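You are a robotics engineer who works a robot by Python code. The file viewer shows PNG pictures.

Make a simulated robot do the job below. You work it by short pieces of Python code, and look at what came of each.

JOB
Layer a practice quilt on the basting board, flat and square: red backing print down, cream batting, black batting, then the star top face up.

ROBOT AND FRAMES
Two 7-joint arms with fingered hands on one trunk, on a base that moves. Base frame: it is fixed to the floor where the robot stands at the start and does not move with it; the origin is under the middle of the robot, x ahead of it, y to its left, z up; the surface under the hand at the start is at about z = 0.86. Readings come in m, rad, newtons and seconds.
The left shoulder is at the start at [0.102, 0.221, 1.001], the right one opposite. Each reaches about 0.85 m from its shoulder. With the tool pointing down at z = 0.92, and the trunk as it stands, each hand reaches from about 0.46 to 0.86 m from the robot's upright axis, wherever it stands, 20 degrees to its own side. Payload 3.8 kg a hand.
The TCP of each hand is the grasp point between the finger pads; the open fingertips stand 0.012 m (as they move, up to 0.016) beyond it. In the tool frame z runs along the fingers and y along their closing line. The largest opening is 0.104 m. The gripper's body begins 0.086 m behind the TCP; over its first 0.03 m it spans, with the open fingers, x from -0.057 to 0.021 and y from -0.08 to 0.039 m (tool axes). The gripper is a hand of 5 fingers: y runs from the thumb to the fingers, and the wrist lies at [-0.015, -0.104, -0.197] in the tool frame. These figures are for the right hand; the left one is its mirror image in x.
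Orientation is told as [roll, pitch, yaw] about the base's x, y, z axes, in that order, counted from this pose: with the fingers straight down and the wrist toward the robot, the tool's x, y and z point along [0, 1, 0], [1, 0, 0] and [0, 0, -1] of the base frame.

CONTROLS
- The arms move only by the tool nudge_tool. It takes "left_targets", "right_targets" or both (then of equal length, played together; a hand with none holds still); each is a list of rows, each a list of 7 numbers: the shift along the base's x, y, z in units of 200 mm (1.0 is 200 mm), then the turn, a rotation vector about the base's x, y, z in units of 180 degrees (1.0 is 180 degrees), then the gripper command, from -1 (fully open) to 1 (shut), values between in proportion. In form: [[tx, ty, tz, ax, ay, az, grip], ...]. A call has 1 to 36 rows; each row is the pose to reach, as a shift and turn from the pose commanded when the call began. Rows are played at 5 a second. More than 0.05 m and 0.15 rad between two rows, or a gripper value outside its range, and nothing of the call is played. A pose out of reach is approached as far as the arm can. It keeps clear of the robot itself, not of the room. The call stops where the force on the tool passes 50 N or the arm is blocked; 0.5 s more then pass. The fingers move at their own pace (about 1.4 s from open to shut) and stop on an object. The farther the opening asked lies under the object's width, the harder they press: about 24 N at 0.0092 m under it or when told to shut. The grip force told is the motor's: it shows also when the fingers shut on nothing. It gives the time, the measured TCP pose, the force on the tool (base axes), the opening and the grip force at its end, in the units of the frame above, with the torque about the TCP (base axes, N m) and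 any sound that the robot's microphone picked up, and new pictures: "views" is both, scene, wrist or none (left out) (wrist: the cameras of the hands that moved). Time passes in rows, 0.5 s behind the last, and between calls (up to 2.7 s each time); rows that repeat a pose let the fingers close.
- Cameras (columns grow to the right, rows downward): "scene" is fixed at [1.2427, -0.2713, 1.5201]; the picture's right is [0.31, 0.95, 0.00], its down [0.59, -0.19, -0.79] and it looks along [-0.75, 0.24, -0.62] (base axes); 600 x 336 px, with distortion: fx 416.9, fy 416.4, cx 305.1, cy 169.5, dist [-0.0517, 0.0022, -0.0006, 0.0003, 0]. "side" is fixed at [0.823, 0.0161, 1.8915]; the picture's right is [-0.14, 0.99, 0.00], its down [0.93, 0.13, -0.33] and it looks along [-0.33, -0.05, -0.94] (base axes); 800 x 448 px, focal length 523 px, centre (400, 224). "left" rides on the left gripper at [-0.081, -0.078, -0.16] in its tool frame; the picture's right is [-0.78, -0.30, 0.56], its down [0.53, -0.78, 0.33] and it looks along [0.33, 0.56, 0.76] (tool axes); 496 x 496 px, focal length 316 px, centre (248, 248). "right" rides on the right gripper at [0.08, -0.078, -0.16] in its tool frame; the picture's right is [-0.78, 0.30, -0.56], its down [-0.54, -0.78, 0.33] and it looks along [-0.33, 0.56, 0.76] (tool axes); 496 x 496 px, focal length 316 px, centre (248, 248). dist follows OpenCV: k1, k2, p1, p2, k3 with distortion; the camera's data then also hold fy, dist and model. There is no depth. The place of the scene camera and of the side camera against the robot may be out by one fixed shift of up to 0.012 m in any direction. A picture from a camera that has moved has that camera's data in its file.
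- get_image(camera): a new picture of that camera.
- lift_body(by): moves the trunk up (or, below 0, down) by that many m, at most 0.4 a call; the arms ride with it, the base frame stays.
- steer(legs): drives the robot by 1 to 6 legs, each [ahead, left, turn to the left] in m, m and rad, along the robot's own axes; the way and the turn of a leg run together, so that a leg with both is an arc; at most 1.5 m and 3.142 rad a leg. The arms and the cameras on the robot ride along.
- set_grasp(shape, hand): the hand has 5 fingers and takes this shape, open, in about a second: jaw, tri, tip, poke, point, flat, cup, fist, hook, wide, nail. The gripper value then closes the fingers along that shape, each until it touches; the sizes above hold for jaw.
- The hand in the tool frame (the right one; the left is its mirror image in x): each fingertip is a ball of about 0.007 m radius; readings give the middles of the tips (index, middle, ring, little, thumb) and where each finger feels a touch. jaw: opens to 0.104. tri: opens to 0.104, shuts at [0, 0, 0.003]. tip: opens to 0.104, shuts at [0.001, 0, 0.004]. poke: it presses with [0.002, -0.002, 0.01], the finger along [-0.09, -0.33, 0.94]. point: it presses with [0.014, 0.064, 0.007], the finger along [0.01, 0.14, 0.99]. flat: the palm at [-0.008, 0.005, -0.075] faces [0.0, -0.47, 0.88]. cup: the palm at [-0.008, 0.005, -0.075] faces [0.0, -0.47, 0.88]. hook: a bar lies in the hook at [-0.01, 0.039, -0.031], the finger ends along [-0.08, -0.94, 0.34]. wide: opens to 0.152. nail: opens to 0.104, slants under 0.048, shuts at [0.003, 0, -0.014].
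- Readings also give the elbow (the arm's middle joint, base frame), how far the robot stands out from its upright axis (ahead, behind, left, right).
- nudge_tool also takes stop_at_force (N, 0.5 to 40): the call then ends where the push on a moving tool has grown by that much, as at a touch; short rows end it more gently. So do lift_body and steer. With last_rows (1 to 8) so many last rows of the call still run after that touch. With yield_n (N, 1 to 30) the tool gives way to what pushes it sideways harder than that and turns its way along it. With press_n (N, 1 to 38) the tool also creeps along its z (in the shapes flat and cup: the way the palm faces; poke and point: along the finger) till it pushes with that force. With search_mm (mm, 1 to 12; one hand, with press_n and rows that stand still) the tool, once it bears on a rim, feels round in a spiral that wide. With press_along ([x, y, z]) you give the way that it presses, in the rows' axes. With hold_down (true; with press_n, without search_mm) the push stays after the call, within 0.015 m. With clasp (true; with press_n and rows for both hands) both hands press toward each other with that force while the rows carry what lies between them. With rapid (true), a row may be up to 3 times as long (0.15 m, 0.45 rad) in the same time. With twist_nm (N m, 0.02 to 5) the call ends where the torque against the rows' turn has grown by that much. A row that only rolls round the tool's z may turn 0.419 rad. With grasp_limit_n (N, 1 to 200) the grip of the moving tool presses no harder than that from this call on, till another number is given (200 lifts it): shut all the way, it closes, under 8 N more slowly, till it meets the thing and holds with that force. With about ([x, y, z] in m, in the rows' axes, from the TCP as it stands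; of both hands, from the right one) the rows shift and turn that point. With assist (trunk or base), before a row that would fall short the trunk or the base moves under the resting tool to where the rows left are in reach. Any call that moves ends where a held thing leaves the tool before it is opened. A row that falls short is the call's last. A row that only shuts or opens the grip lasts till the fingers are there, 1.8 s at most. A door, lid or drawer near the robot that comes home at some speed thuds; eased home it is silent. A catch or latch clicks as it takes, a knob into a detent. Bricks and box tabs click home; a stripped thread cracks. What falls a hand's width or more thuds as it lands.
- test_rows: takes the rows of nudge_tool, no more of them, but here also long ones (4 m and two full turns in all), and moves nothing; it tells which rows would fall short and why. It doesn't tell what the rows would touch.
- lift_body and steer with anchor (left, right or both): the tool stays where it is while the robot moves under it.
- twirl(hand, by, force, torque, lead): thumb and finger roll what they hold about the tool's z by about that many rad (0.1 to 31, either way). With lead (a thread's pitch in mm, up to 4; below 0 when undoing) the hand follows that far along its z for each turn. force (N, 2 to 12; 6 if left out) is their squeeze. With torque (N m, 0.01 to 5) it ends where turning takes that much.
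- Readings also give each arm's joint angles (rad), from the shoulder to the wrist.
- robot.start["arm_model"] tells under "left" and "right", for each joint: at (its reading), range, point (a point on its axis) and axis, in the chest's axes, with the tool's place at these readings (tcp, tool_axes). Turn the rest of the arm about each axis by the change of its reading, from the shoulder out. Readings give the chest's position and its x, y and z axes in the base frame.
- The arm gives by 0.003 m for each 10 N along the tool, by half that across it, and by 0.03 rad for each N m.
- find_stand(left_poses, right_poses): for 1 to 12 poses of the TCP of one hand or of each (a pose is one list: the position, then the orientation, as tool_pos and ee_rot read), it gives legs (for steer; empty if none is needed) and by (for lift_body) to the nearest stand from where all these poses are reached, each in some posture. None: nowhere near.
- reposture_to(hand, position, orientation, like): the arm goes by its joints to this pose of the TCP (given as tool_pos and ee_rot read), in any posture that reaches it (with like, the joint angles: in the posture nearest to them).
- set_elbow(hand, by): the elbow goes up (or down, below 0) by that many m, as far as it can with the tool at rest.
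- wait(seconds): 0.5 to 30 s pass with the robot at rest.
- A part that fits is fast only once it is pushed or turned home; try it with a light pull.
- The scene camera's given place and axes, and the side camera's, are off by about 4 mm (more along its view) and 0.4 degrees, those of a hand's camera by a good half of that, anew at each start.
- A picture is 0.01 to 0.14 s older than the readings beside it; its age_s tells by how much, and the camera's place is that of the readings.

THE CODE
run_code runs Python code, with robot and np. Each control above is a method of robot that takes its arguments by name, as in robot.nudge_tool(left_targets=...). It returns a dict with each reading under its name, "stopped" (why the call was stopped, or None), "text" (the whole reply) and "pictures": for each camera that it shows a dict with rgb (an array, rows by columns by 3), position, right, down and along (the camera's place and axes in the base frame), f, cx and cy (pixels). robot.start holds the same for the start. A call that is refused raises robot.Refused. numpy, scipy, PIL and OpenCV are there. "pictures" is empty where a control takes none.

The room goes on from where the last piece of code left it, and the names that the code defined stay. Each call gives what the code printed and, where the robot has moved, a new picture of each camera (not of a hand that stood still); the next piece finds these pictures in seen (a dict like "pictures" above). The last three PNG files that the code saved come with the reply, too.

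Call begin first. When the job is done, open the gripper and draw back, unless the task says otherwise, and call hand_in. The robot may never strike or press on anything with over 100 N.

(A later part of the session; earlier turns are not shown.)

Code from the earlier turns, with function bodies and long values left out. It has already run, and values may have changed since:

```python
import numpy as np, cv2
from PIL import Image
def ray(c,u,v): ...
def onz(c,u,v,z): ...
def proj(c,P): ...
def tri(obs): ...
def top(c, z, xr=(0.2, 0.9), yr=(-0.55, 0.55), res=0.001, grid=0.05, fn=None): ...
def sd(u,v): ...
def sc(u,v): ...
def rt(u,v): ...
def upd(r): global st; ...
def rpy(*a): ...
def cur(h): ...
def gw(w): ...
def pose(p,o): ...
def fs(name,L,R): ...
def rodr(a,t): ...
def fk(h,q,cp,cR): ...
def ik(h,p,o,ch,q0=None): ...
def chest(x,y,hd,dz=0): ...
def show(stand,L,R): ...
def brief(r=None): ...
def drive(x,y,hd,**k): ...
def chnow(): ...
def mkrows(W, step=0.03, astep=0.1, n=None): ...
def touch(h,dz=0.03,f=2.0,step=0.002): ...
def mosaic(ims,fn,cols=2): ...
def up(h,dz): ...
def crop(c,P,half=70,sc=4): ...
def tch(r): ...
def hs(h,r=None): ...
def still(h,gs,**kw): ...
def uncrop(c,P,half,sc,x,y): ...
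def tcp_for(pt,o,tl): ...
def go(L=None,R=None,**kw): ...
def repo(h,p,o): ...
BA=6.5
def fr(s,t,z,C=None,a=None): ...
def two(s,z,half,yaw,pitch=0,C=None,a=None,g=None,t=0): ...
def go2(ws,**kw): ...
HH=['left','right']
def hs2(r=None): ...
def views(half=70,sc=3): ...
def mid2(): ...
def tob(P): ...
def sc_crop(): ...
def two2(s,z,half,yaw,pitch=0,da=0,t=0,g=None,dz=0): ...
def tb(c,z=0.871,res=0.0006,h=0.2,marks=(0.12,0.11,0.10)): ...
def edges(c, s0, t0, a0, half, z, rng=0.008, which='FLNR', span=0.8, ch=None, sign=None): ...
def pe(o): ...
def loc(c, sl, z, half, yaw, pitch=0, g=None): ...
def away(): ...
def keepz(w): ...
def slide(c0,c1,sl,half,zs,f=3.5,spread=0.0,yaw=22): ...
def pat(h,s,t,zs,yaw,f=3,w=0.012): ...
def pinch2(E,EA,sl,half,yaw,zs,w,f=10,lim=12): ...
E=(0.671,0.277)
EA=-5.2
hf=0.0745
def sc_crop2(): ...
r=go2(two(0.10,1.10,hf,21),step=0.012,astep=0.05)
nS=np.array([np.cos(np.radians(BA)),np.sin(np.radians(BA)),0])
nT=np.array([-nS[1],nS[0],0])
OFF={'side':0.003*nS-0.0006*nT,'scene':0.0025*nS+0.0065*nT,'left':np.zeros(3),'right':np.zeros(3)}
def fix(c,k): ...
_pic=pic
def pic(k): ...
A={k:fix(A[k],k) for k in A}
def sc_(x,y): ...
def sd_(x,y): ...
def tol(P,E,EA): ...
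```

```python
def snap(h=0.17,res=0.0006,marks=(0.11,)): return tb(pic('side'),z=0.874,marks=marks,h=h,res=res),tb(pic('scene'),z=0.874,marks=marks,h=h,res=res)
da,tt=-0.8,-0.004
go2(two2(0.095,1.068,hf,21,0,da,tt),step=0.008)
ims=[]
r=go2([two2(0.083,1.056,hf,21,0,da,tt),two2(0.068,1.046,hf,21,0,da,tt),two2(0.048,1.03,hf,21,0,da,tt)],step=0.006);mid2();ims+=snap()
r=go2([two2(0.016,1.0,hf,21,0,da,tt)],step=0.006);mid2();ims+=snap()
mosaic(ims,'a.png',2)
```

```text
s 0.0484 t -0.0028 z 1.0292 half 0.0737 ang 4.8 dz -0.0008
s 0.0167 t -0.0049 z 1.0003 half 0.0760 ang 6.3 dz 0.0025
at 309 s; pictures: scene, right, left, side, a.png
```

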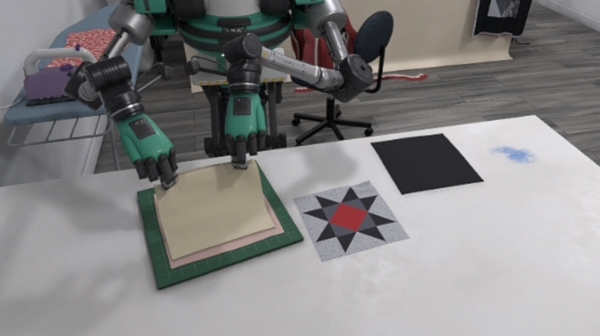

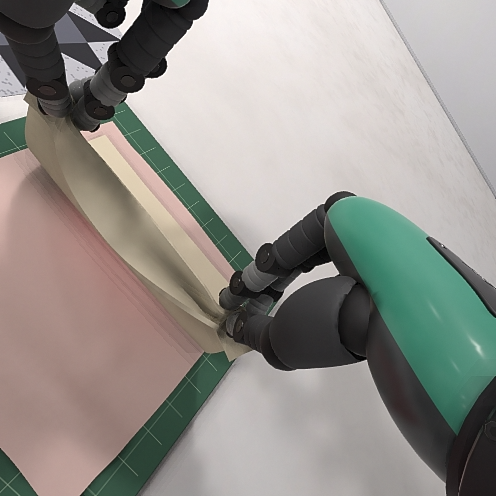

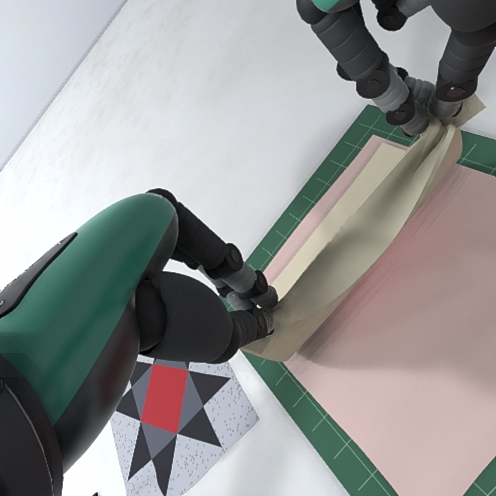

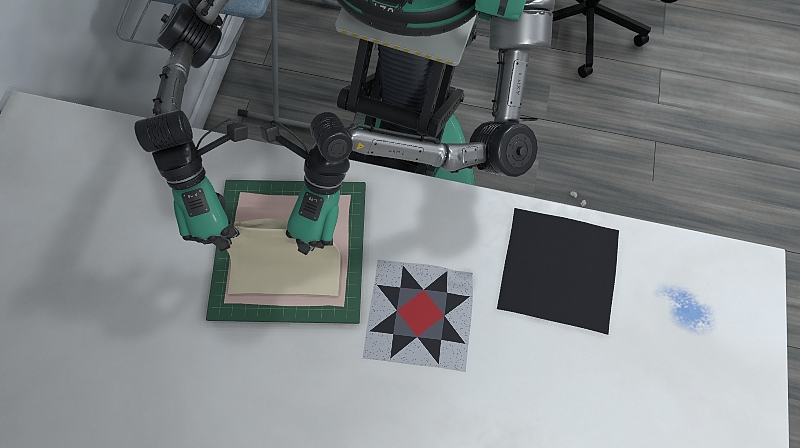

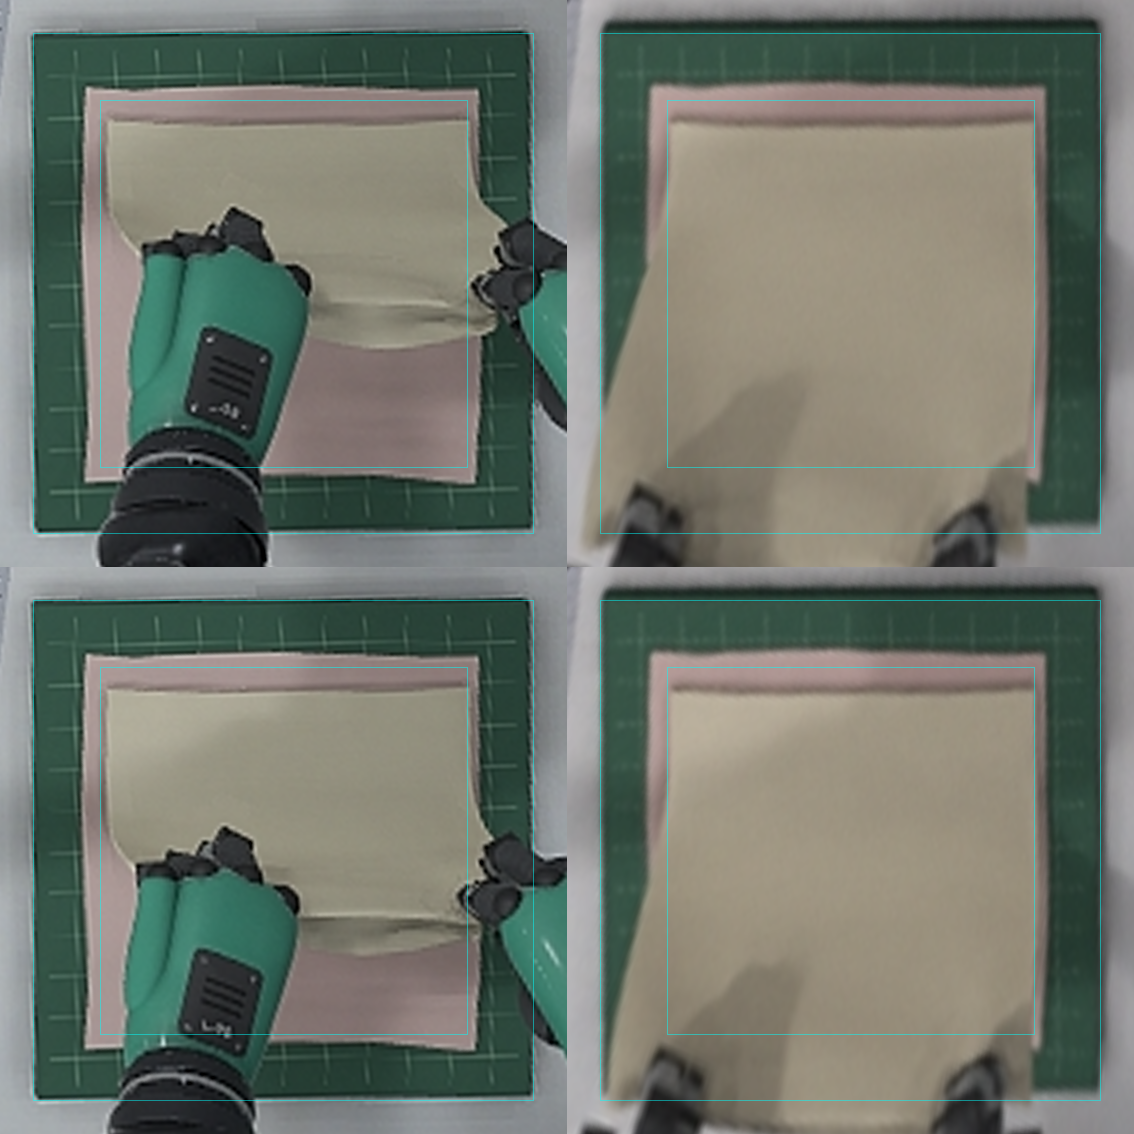

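```python
curve=[(0.095,1.068),(0.083,1.056),(0.068,1.046),(0.048,1.03),(0.016,1.0)]
go2([two2(s_,z_,hf,21,0,da,tt) for s_,z_ in curve[::-1][1:]]+[two2(0.095,1.085,hf,21,0,da,tt)],step=0.008)
ds,tt=0.0125,-0.002
go2(two2(0.095+ds,1.085,hf,21,0,da,tt),step=0.004);upd(robot.wait(seconds=1.5))
go2(two2(0.095+ds,1.068,hf,21,0,da,tt),step=0.008)
ims=[]
r=go2([two2(s_+ds,z_,hf,21,0,da,tt) for s_,z_ in curve[1:]],step=0.006);mid2();ims+=snap()
mosaic(ims,'a.png',2)
c=pic('side');pe(edges(c,0,0,0,0.11,0.874,rng=0.005,which='F'));pe(edges(c,0,0,0,0.118,0.871,rng=0.004,which='F'))
```

```text
s 0.0290 t -0.0020 z 1.0001 half 0.0739 ang 5.3 dz -0.0030
{'F': (0.1098, 0.6, 0.0004, 38)}
{'F': (0.1173, -0.5, 0.0008, 37)}
at 322 s; pictures: scene, right, left, side, a.png
```

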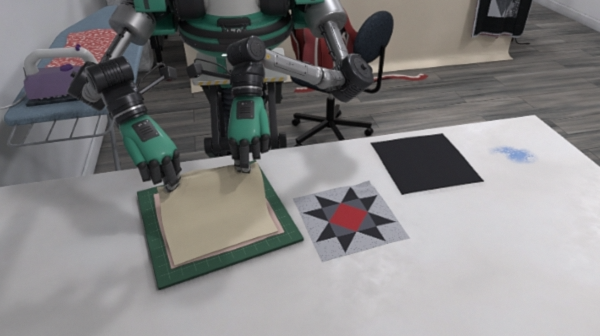

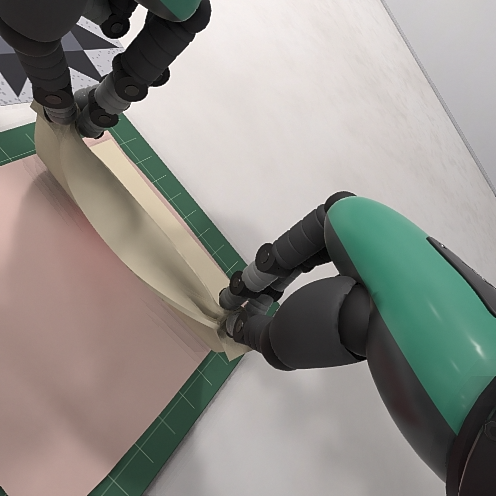

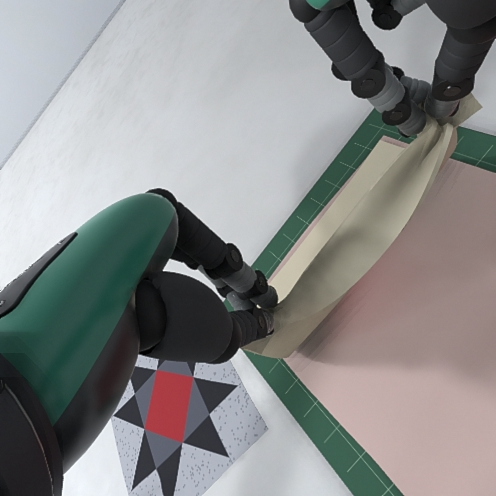

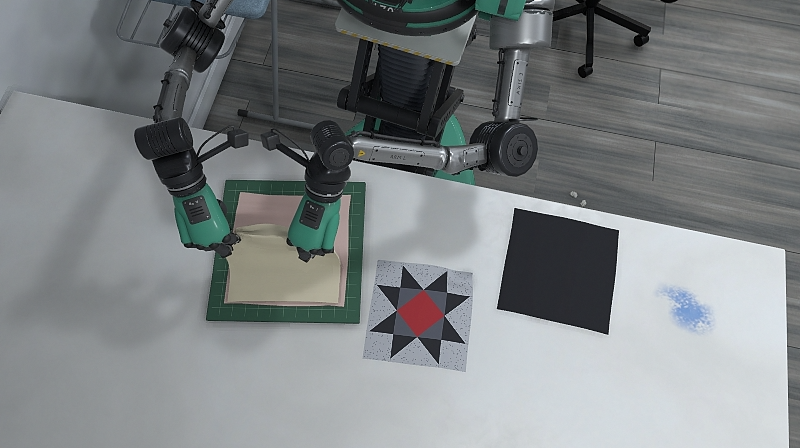

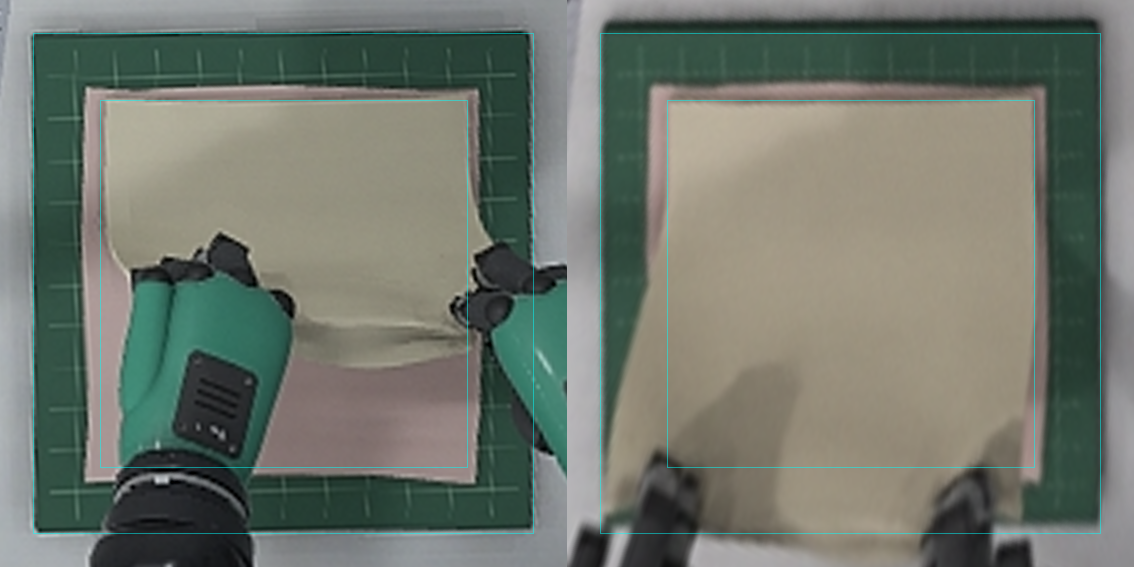

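```python
da,tt=-0.5,-0.002
r=go2([two2(-0.006,0.97,hf,21,0,da,tt),two2(-0.03,0.943,hf,21,0,da,tt),two2(-0.043,0.926,hf,21,0,da,tt)],step=0.006);mid2();hs2(r)
mosaic(list(snap()),'a.png',2)
c=pic('side');pe(edges(c,0,0,0,0.11,0.874,rng=0.005,which='F'));pe(edges(c,0,0,0,0.118,0.871,rng=0.004,which='F'))
```

```text
s -0.0437 t -0.0019 z 0.9274 half 0.0744 ang 6.4 dz 0.0001
left [0.499, -0.1829, 0.9275] F [-0.4, -0.1, -0.1] T [-0.01, -0.02, -0.01] w 0.0001 gf 12.4 [] [[-0.0089, 0.0038, 0.0038], [0.0076, 0.0065, 0.0045], [0.0012, -0.0089, 0.0034]]
right [0.5156, -0.3308, 0.9274] F [-0.3, 0.2, -0.8] T [-0.03, -0.05, 0.0] w 0.0001 gf 11.4 [] [[0.0096, 0.002, 0.0044], [-0.0082, 0.0034, 0.0039], [-0.0013, -0.0088, 0.0046]]
{'F': (0.1093, -0.2, 0.0004, 39)}
{'F': (0.1174, -0.6, 0.0007, 37)}
at 326 s; pictures: scene, right, left, side, a.png
```

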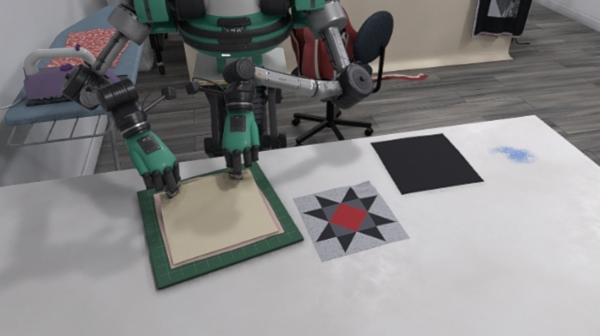

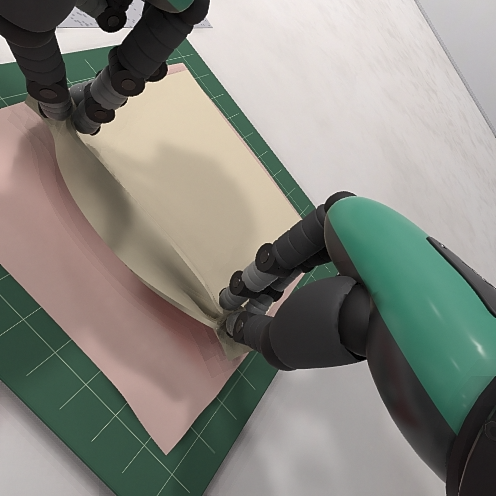

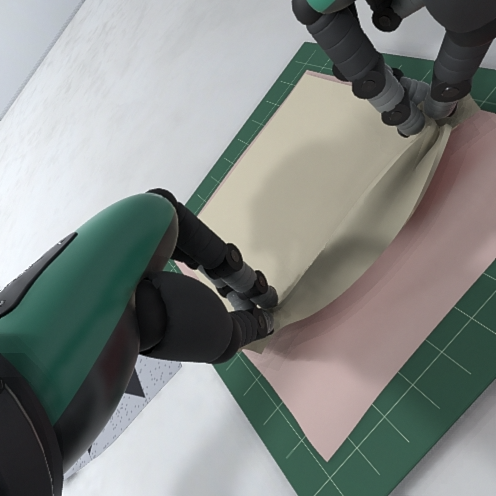

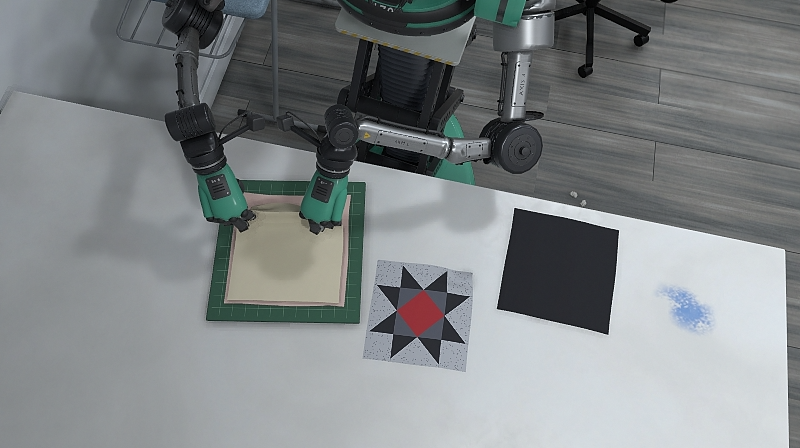

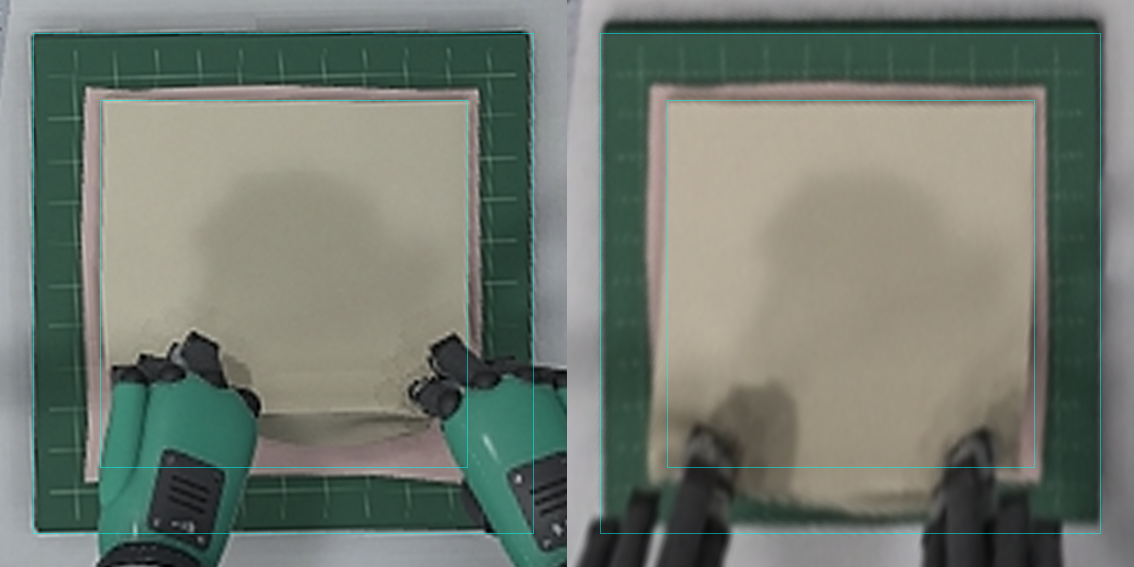

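```python
r=still(HH,[gw(0.055)]*5);hs2(r)
i1=views(90,3)
go(L=up('left',0.04),R=up('right',0.04),step=0.01)
def look_near(): 
    go(L=(fr(-0.08,0.19,0.96),rpy(0,0,-35)),R=(fr(-0.08,-0.19,0.96),rpy(0,0,45)))
    go(L=(fr(-0.08,0.19,0.93),rpy(0,0,-35)),R=(fr(-0.08,-0.19,0.93),rpy(0,0,45)))
    A={c:pic(c) for c in('left','right','side','scene')}
    mosaic([crop(A['left'],fr(-0.08,0.05,0.875),110,3),crop(A['right'],fr(-0.08,-0.05,0.875),110,3)],'a.png')
    mosaic(list(snap()),'b.png',2);return A
A=look_near();mosaic(i1,'c.png')
```

```text
left [0.4991, -0.183, 0.9277] F [-0.9, -1.1, -0.4] T [0.01, 0.04, -0.02] w 0.0553 gf 0.1 [] [[-0.0085, 0.0336, 0.0041], [0.0074, 0.0351, 0.0042], [-0.0002, -0.0361, 0.0035]]
right [0.516, -0.331, 0.9274] F [0.2, -0.1, -0.2] T [0.01, 0.0, 0.03] w 0.0545 gf 0.0 [] [[0.0084, 0.0344, 0.0033], [-0.0089, 0.0342, 0.0039], [0.0005, -0.0364, 0.0034]]
at 332 s; pictures: scene, right, left, side, a.png, b.png, c.png
```

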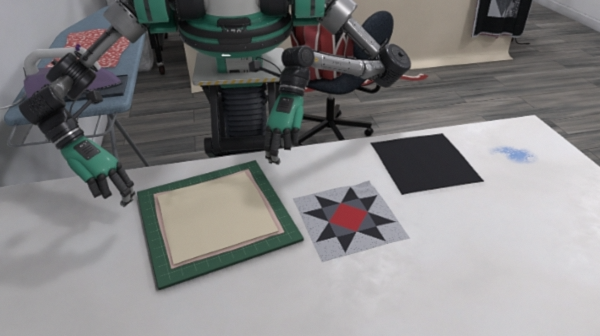

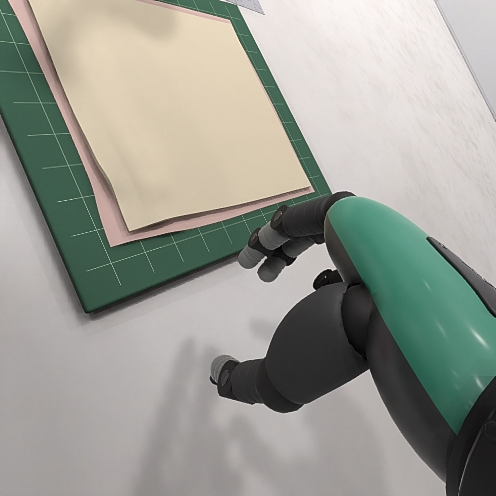

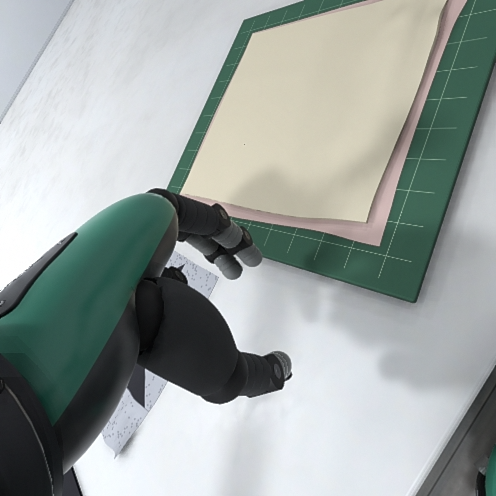

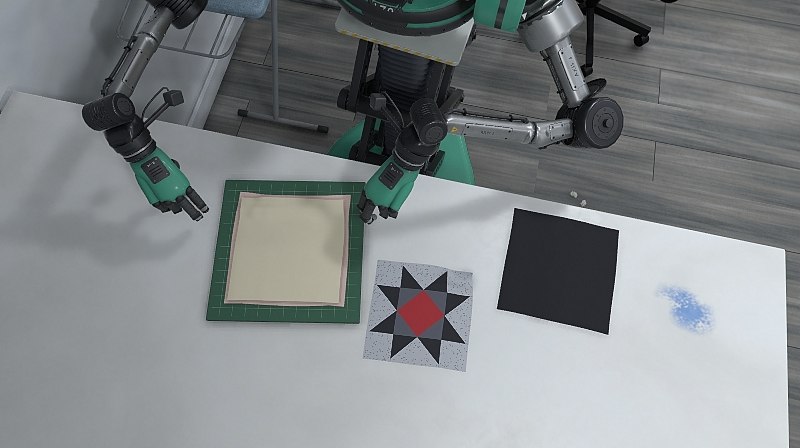

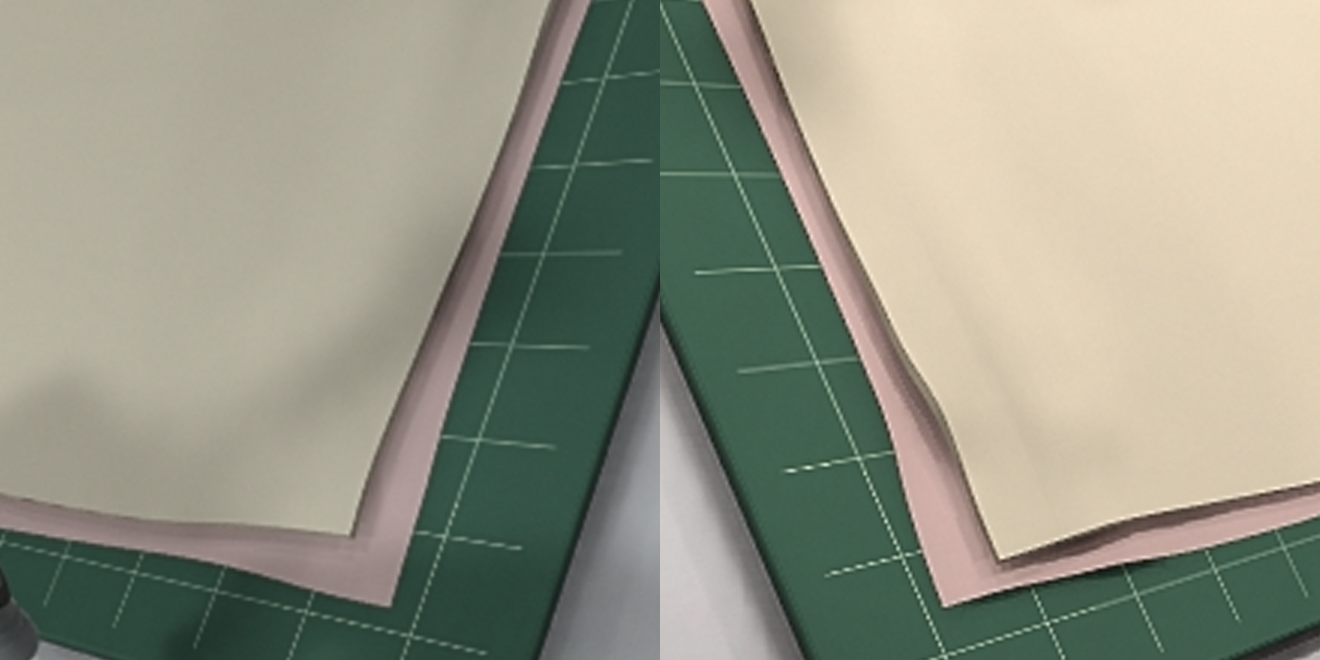

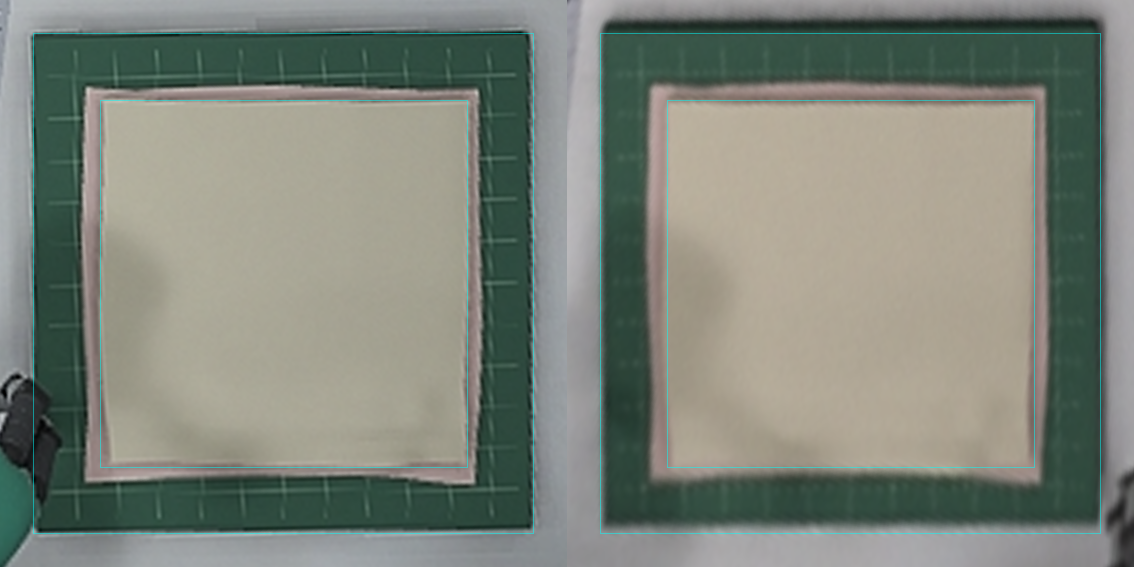

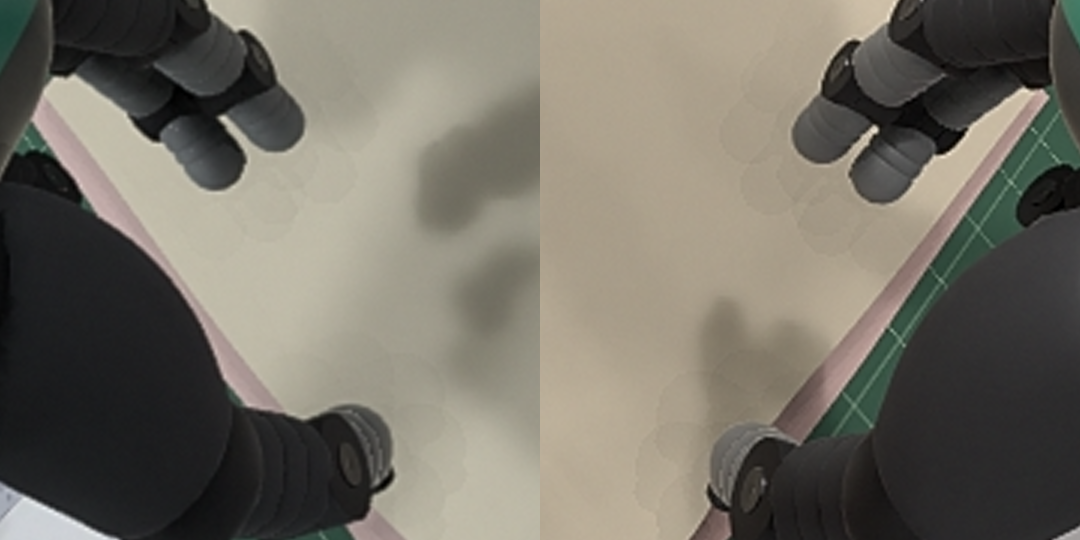

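```python
for s_,t_ in[(-0.075,-0.093),(-0.09,-0.063)]: pat('right',s_,t_,0.874,20)
go(R=(fr(-0.06,-0.17,0.98),rpy(0,0,25)))
for s_,t_ in[(-0.08,0.09)]: pat('left',s_,t_,0.874,-20)
go(L=((0.54,-0.08,1.0),rpy(0,0,-30),gw(0.03)),R=((0.50,-0.30,1.0),rpy(0,0,10),gw(0.03)))
r=upd(robot.steer(legs=[[-0.06,0.15,0.0]]))
drive(-0.10,0.28,-5);brief()
E=(0.407,0.310);EA=-5.0
go2(two(0.0,0.94,0.085,21,C=E,a=EA,g=gw(0.03)));brief()
A={c:pic(c) for c in('left','right','side','scene')}
kw=dict(xr=(0.34,0.66),yr=(0.15,0.45),res=0.0005,grid=0.02)
mosaic([top(A[c],0.863,**kw) for c in('left','right')],'a.png')
```

```text
right pat [-0.0762 -0.0932  0.8841] [-0.5, -1.1, 3.0]
STOPPED: stopped in row 3 (right hand): the held thing left the tool; the commanded pose is now the measured one
right pat [-0.088  -0.0607  0.8844] [-0.1, -0.4, 2.9]
left pat [-0.081   0.0887  0.8851] [-0.7, -1.1, 3.5]
left [0.4083 0.3395 1.0021] [ -0.1   0.1 -23.3] F [-0.7, 0.0, 0.2] w 0.0283 gf 0.1 q [0.845, 0.604, -0.641, 2.054, 0.702, -1.611, 0.553] elb [0.1616, 0.6337, 1.0323]
right [0.3918 0.1143 0.9983] [ 0.  -0.3 16.3] F [-0.3, 0.0, 1.4] w 0.0282 gf 0.0 q [0.813, 0.641, -0.588, 2.04, 0.759, -1.564, 0.445] elb [0.0812, -0.1176, 1.0315]
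t 354.2 stopped None base [-0.0946, 0.2837, -0.098] chest [-0.0994, 0.2838, 1.2019]
left [0.4137 0.3963 0.9385] [ -0.2  -0.1 -26.1] F [0.4, 0.0, -0.1] w 0.0283 gf 0.1 q [0.639, 0.778, -0.562, 2.046, 0.759, -1.375, 0.407] elb [0.1126, 0.6795, 1.026]
right [0.3992 0.2286 0.9406] [-0.2  0.2 15.8] F [0.5, -0.2, 1.0] w 0.0282 gf 0.0 q [0.827, 0.382, -0.833, 1.904, 0.487, -1.524, 0.593] elb [0.1104, -0.0439, 1.0043]
t 355.7 stopped None base [-0.0945, 0.2838, -0.098] chest [-0.1005, 0.2838, 1.2017]
at 356 s; pictures: scene, right, left, side, a.png
```

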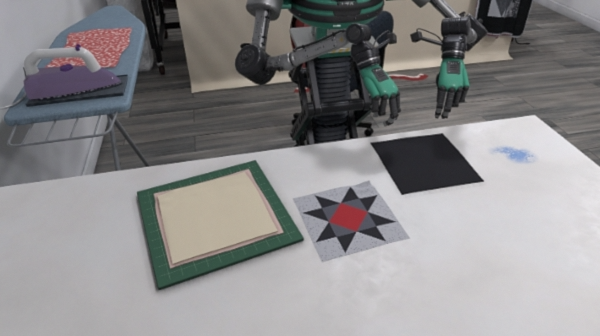

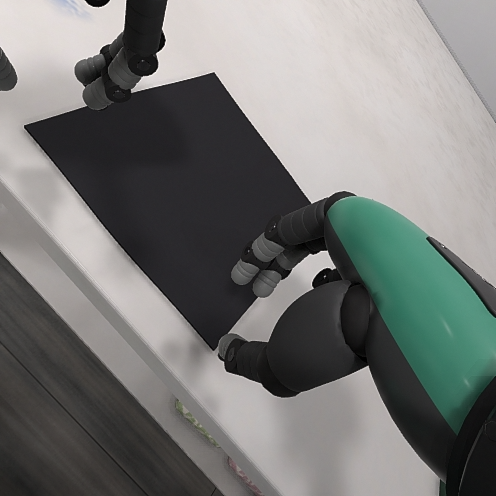

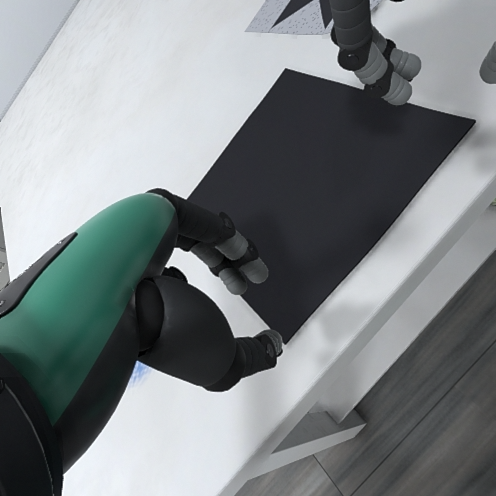

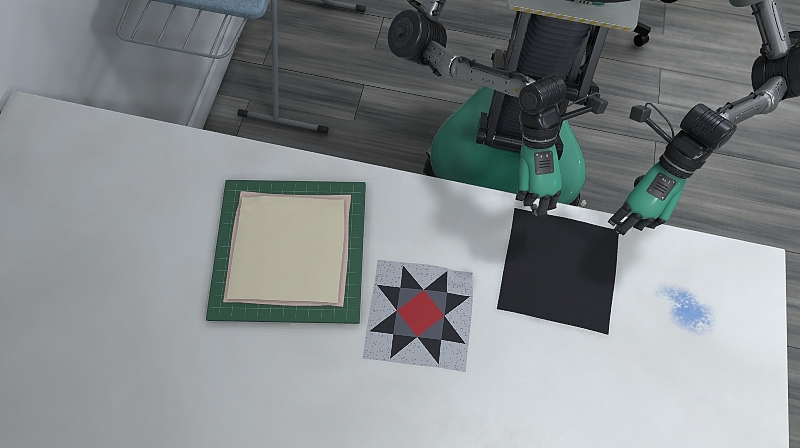

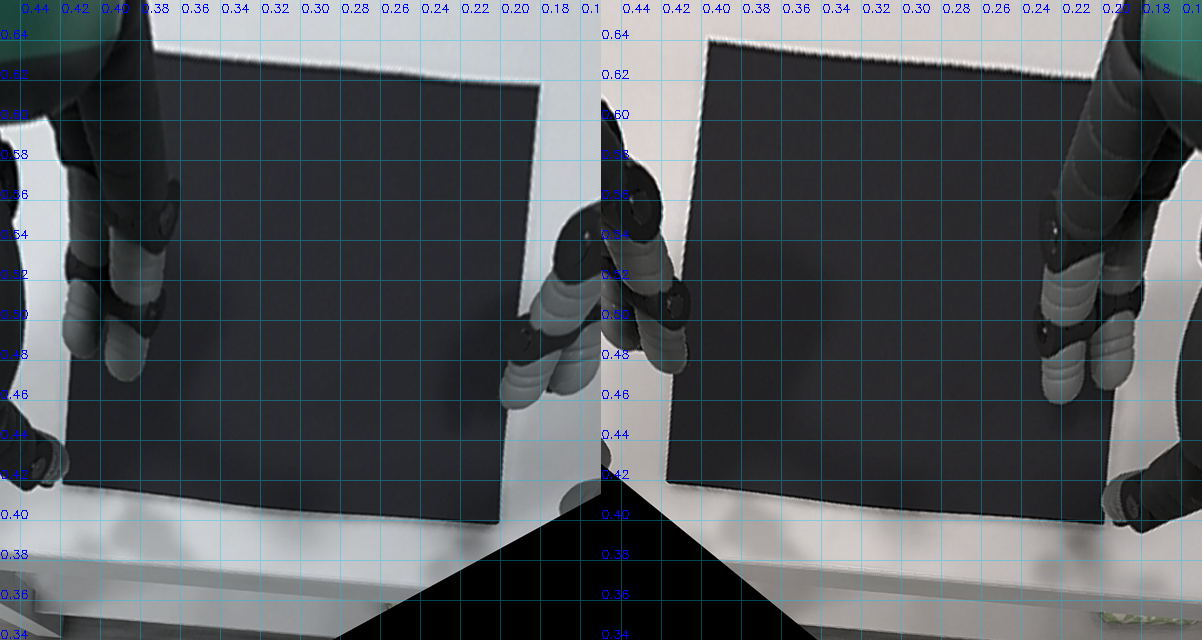

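```python
E=(0.408,0.309);EA=-5.2
pinch2(E,EA,0.032,0.08,21,0.863,0.03)
r=go2(two(0.032,0.905,hf,21,C=E,a=EA),step=0.006);hs2(r)
```

```text
left [0.4475, 0.3853, 0.8729] F [1.4, 2.1, 10.0] T [0.04, 0.02, 0.03] w 0.0311 gf 0.0 [] [[-0.0098, 0.022, 0.0043], [0.0095, 0.0222, 0.0037], [0.0004, -0.0234, 0.003]]
right [0.4326, 0.2284, 0.8738] F [0.6, -0.2, 9.1] T [-0.05, 0.05, 0.06] w 0.0314 gf 0.0 [] [[0.0087, 0.0219, 0.0023], [-0.0093, 0.0216, 0.0046], [-0.0017, -0.0235, 0.0025]]
left [0.4473, 0.3837, 0.875] F [0.5, -2.5, 11.1] T [-0.02, 0.0, 0.02] w 0.0002 gf 11.6 [] [[-0.009, 0.005, 0.0047], [0.0077, 0.0072, 0.0055], [-0.0001, -0.0072, 0.0039]]
right [0.4338, 0.2284, 0.875] F [1.4, 2.1, 10.6] T [0.0, 0.04, 0.0] w 0.0 gf 11.9 [] [[0.0091, 0.0028, 0.0038], [-0.0076, 0.0041, 0.0047], [0.0001, -0.0113, 0.0039]]
left [0.4465, 0.3843, 0.8959] F [0.2, -1.8, 0.3] T [-0.05, 0.0, 0.0] w 0.0002 gf 11.9 [] [[-0.009, 0.005, 0.0047], [0.0094, 0.0063, 0.0051], [-0.0001, -0.0072, 0.0039]]
right [0.4315, 0.2281, 0.896] F [0.1, 1.4, -0.1] T [0.02, 0.0, -0.01] w 0.0 gf 12.4 [] [[0.0091, 0.0028, 0.0038], [-0.0076, 0.0022, 0.0032], [-0.001, -0.0104, 0.0047]]
left [0.4482, 0.3807, 0.9054] F [-0.4, -0.2, -0.1] T [0.0, 0.01, 0.0] w 0.0002 gf 12.1 [] [[-0.009, 0.005, 0.0047], [0.0094, 0.0063, 0.0051], [-0.0001, -0.0072, 0.0039]]
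right [0.4332, 0.2327, 0.9058] F [0.4, -0.3, -0.5] T [0.02, 0.05, -0.04] w 0.0 gf 11.5 [] [[0.0091, 0.0028, 0.0038], [-0.0076, 0.0022, 0.0032], [-0.001, -0.0104, 0.0047]]
at 365 s; pictures: scene, right, left, side, a.png
```

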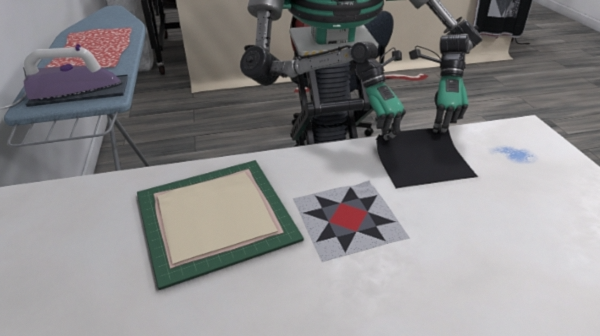

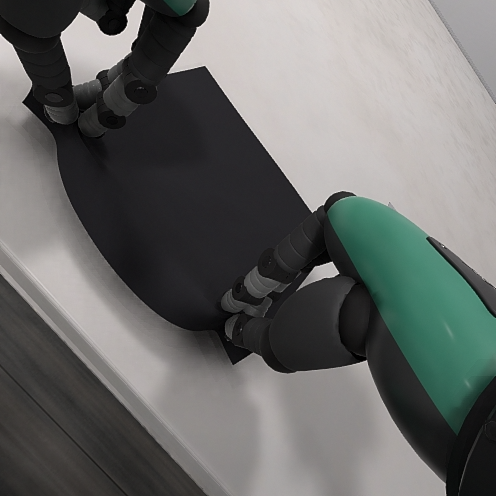

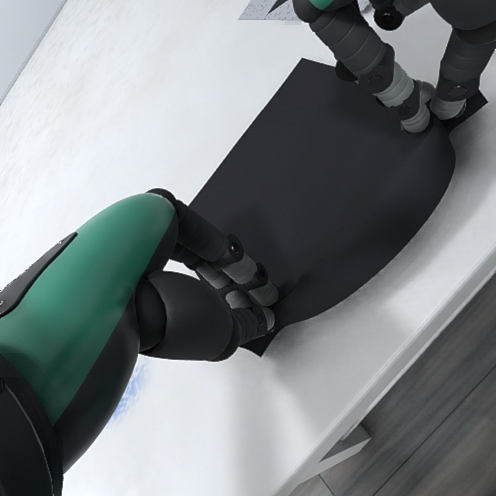

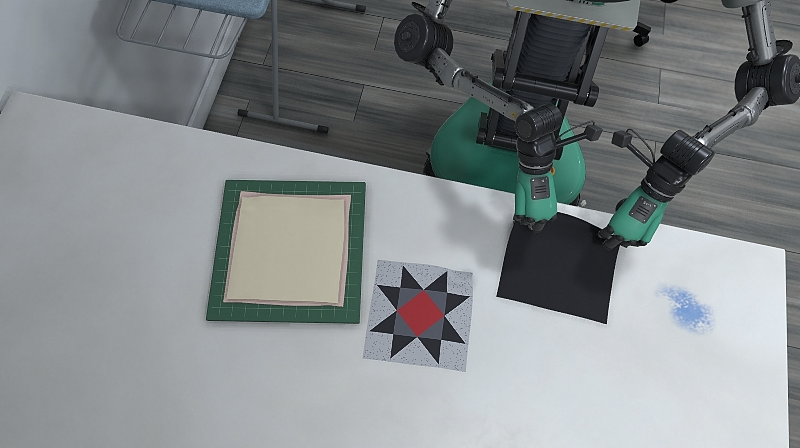

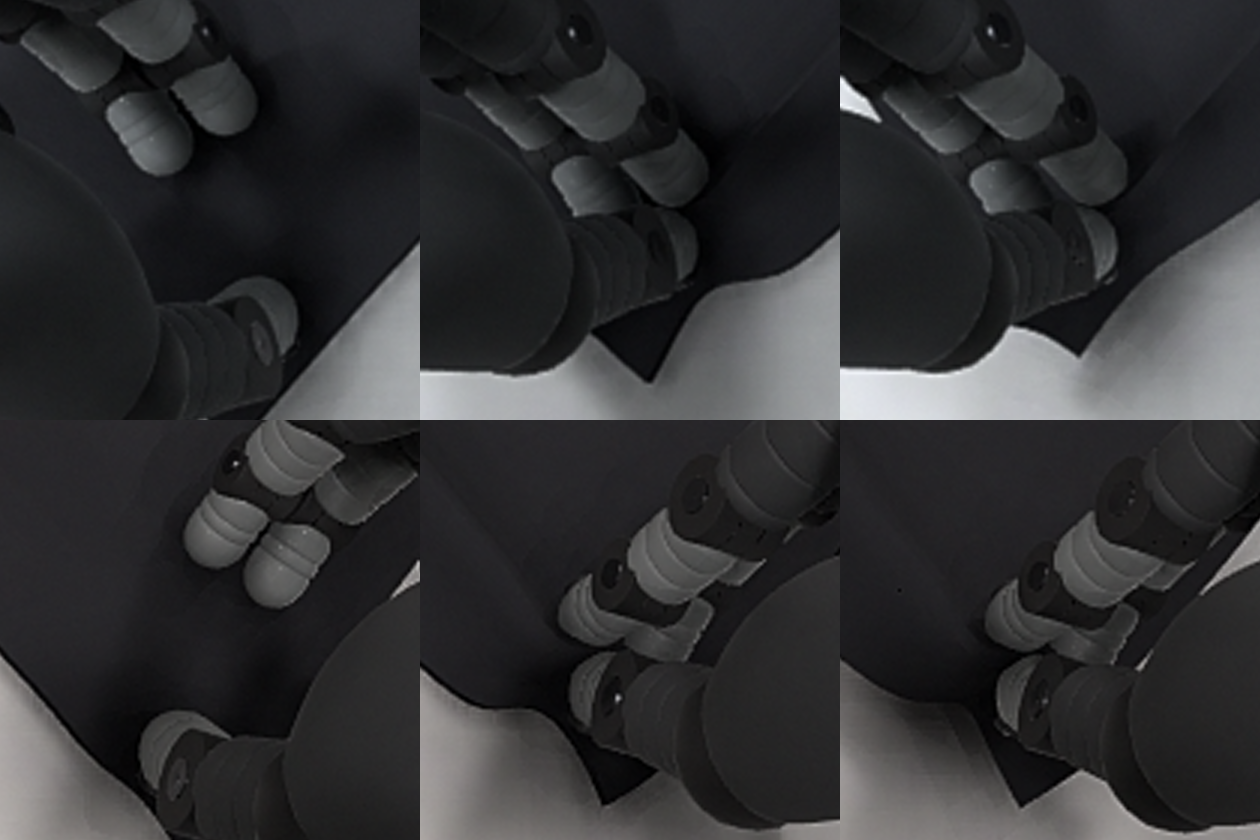

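```python
def far_black(guess):
    cc=tob((E[0]+(guess-0.11)*np.cos(np.radians(EA)),E[1]+(guess-0.11)*np.sin(np.radians(EA)),0))
    o=edges(pic('side'),cc[0],cc[1],EA-BA,0.11,0.863,rng=0.03,span=0.7,which='F',ch=(1,1,1))['F']
    e=tob(np.r_[E,0]);th=np.radians(EA-BA);F=o[0]-(e[0]*np.cos(th)+e[1]*np.sin(th))
    m=(cur('left')[0]+cur('right')[0])/2;d=cur('left')[0]-cur('right')[0]
    print('z %.3f dist %.4f rel ang %.1f'%(m[2],F-tol(m,E,EA)[0],o[1]+BA-np.degrees(np.arctan2(-d[0],d[1]))),o[2:])
far_black(0.195)
for s_,z_,g_ in[(0.04,0.935,0.185),(0.055,0.965,0.18),(0.07,0.995,0.165),(0.09,1.02,0.155)]:
    r=go2(two(s_,z_,hf,21,C=E,a=EA),step=0.01);far_black(g_)
r=go2(two(0.12,1.115,hf,21,C=E,a=EA),step=0.012);hs2(r)
r=upd(robot.steer(legs=[[0.13,-0.12,0.0]]))
drive(0.035,-0.085,-12);hs2();brief()
r=go2(two(0.11,1.10,hf,21),step=0.012,astep=0.05);hs2(r);mid2()
upd(robot.wait(seconds=1.5))
A={c:pic(c) for c in('left','right','side','scene')}
Image.fromarray(A['scene']['rgb'][60:320,100:340]).resize((960,1040),Image.LANCZOS).save('a.png')
Image.fromarray(A['side']['rgb'][170:350,170:390]).resize((1100,900),Image.LANCZOS).save('b.png')
```

```text
z 0.906 dist 0.1629 rel ang -0.7 (0.0002925943536128553, 41)
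z 0.936 dist 0.1465 rel ang -2.9 (0.0002676619129322855, 41)
z 0.964 dist 0.1255 rel ang -1.8 (0.0002756331894697141, 41)
z 0.994 dist 0.0998 rel ang -4.1 (0.00030505110071274937, 41)
z 1.020 dist 0.0681 rel ang -2.1 (0.0002731665814814708, 40)
left [0.5345, 0.3725, 1.1148] F [1.2, 0.2, 0.5] T [0.01, 0.01, 0.01] w 0.0002 gf 12.0 [] [[-0.009, 0.005, 0.0047], [0.0094, 0.0063, 0.0051], [-0.0001, -0.0072, 0.0039]]
right [0.522, 0.2249, 1.115] F [0.4, 0.5, 0.7] T [0.03, 0.01, 0.01] w 0.0 gf 12.4 [] [[0.0091, 0.0028, 0.0038], [-0.0076, 0.0022, 0.0032], [-0.001, -0.0104, 0.0047]]
left [0.6714, -0.0657, 1.1153] F [0.2, -0.3, -0.6] T [-0.01, 0.0, 0.02] w 0.0002 gf 11.7  [[-0.009, 0.005, 0.0047], [0.0088, 0.0052, 0.0056], [-0.0001, -0.0072, 0.0039]]
right [0.6421, -0.2107, 1.116] F [-0.4, 0.6, 0.4] T [-0.06, 0.04, -0.06] w 0.0 gf 12.3  [[0.0091, 0.0003, 0.0039], [-0.0076, 0.0022, 0.0032], [-0.001, -0.0104, 0.0047]]
left [ 0.6714 -0.0657  1.1153] [ -0.4  -0.2 -32.9] F [0.2, -0.3, -0.6] w 0.0002 gf 11.7 q [1.271, 0.438, -0.585, 1.443, 0.841, -1.621, 0.19] elb [0.391, 0.1779, 1.1155]
right [ 0.6421 -0.2107  1.116 ] [ 0.2 -0.2  9.6] F [-0.4, 0.6, 0.4] w 0.0 gf 12.3 q [1.382, 0.14, -0.745, 1.276, 0.719, -1.578, 0.367] elb [0.2978, -0.3883, 1.1375]
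t 378.6 stopped None base [0.0319, -0.0829, -0.208] chest [0.0299, -0.0816, 1.2012]
left [0.6505, -0.167, 1.1003] F [-0.7, -0.7, -0.3] T [0.01, 0.05, -0.04] w 0.0002 gf 12.1 [] [[-0.009, 0.005, 0.0047], [0.0088, 0.0052, 0.0056], [-0.0001, -0.0072, 0.0039]]
right [0.6687, -0.3133, 1.0998] F [0.2, -0.5, 0.8] T [-0.02, 0.01, -0.04] w 0.0 gf 12.0 [] [[0.0088, 0.0021, 0.0039], [-0.0076, 0.0022, 0.0032], [-0.001, -0.0104, 0.0047]]
s 0.1095 t -0.0026 z 1.1000 half 0.0737 ang 7.1 dz 0.0005
at 382 s; pictures: scene, right, left, side, a.png, b.png
```

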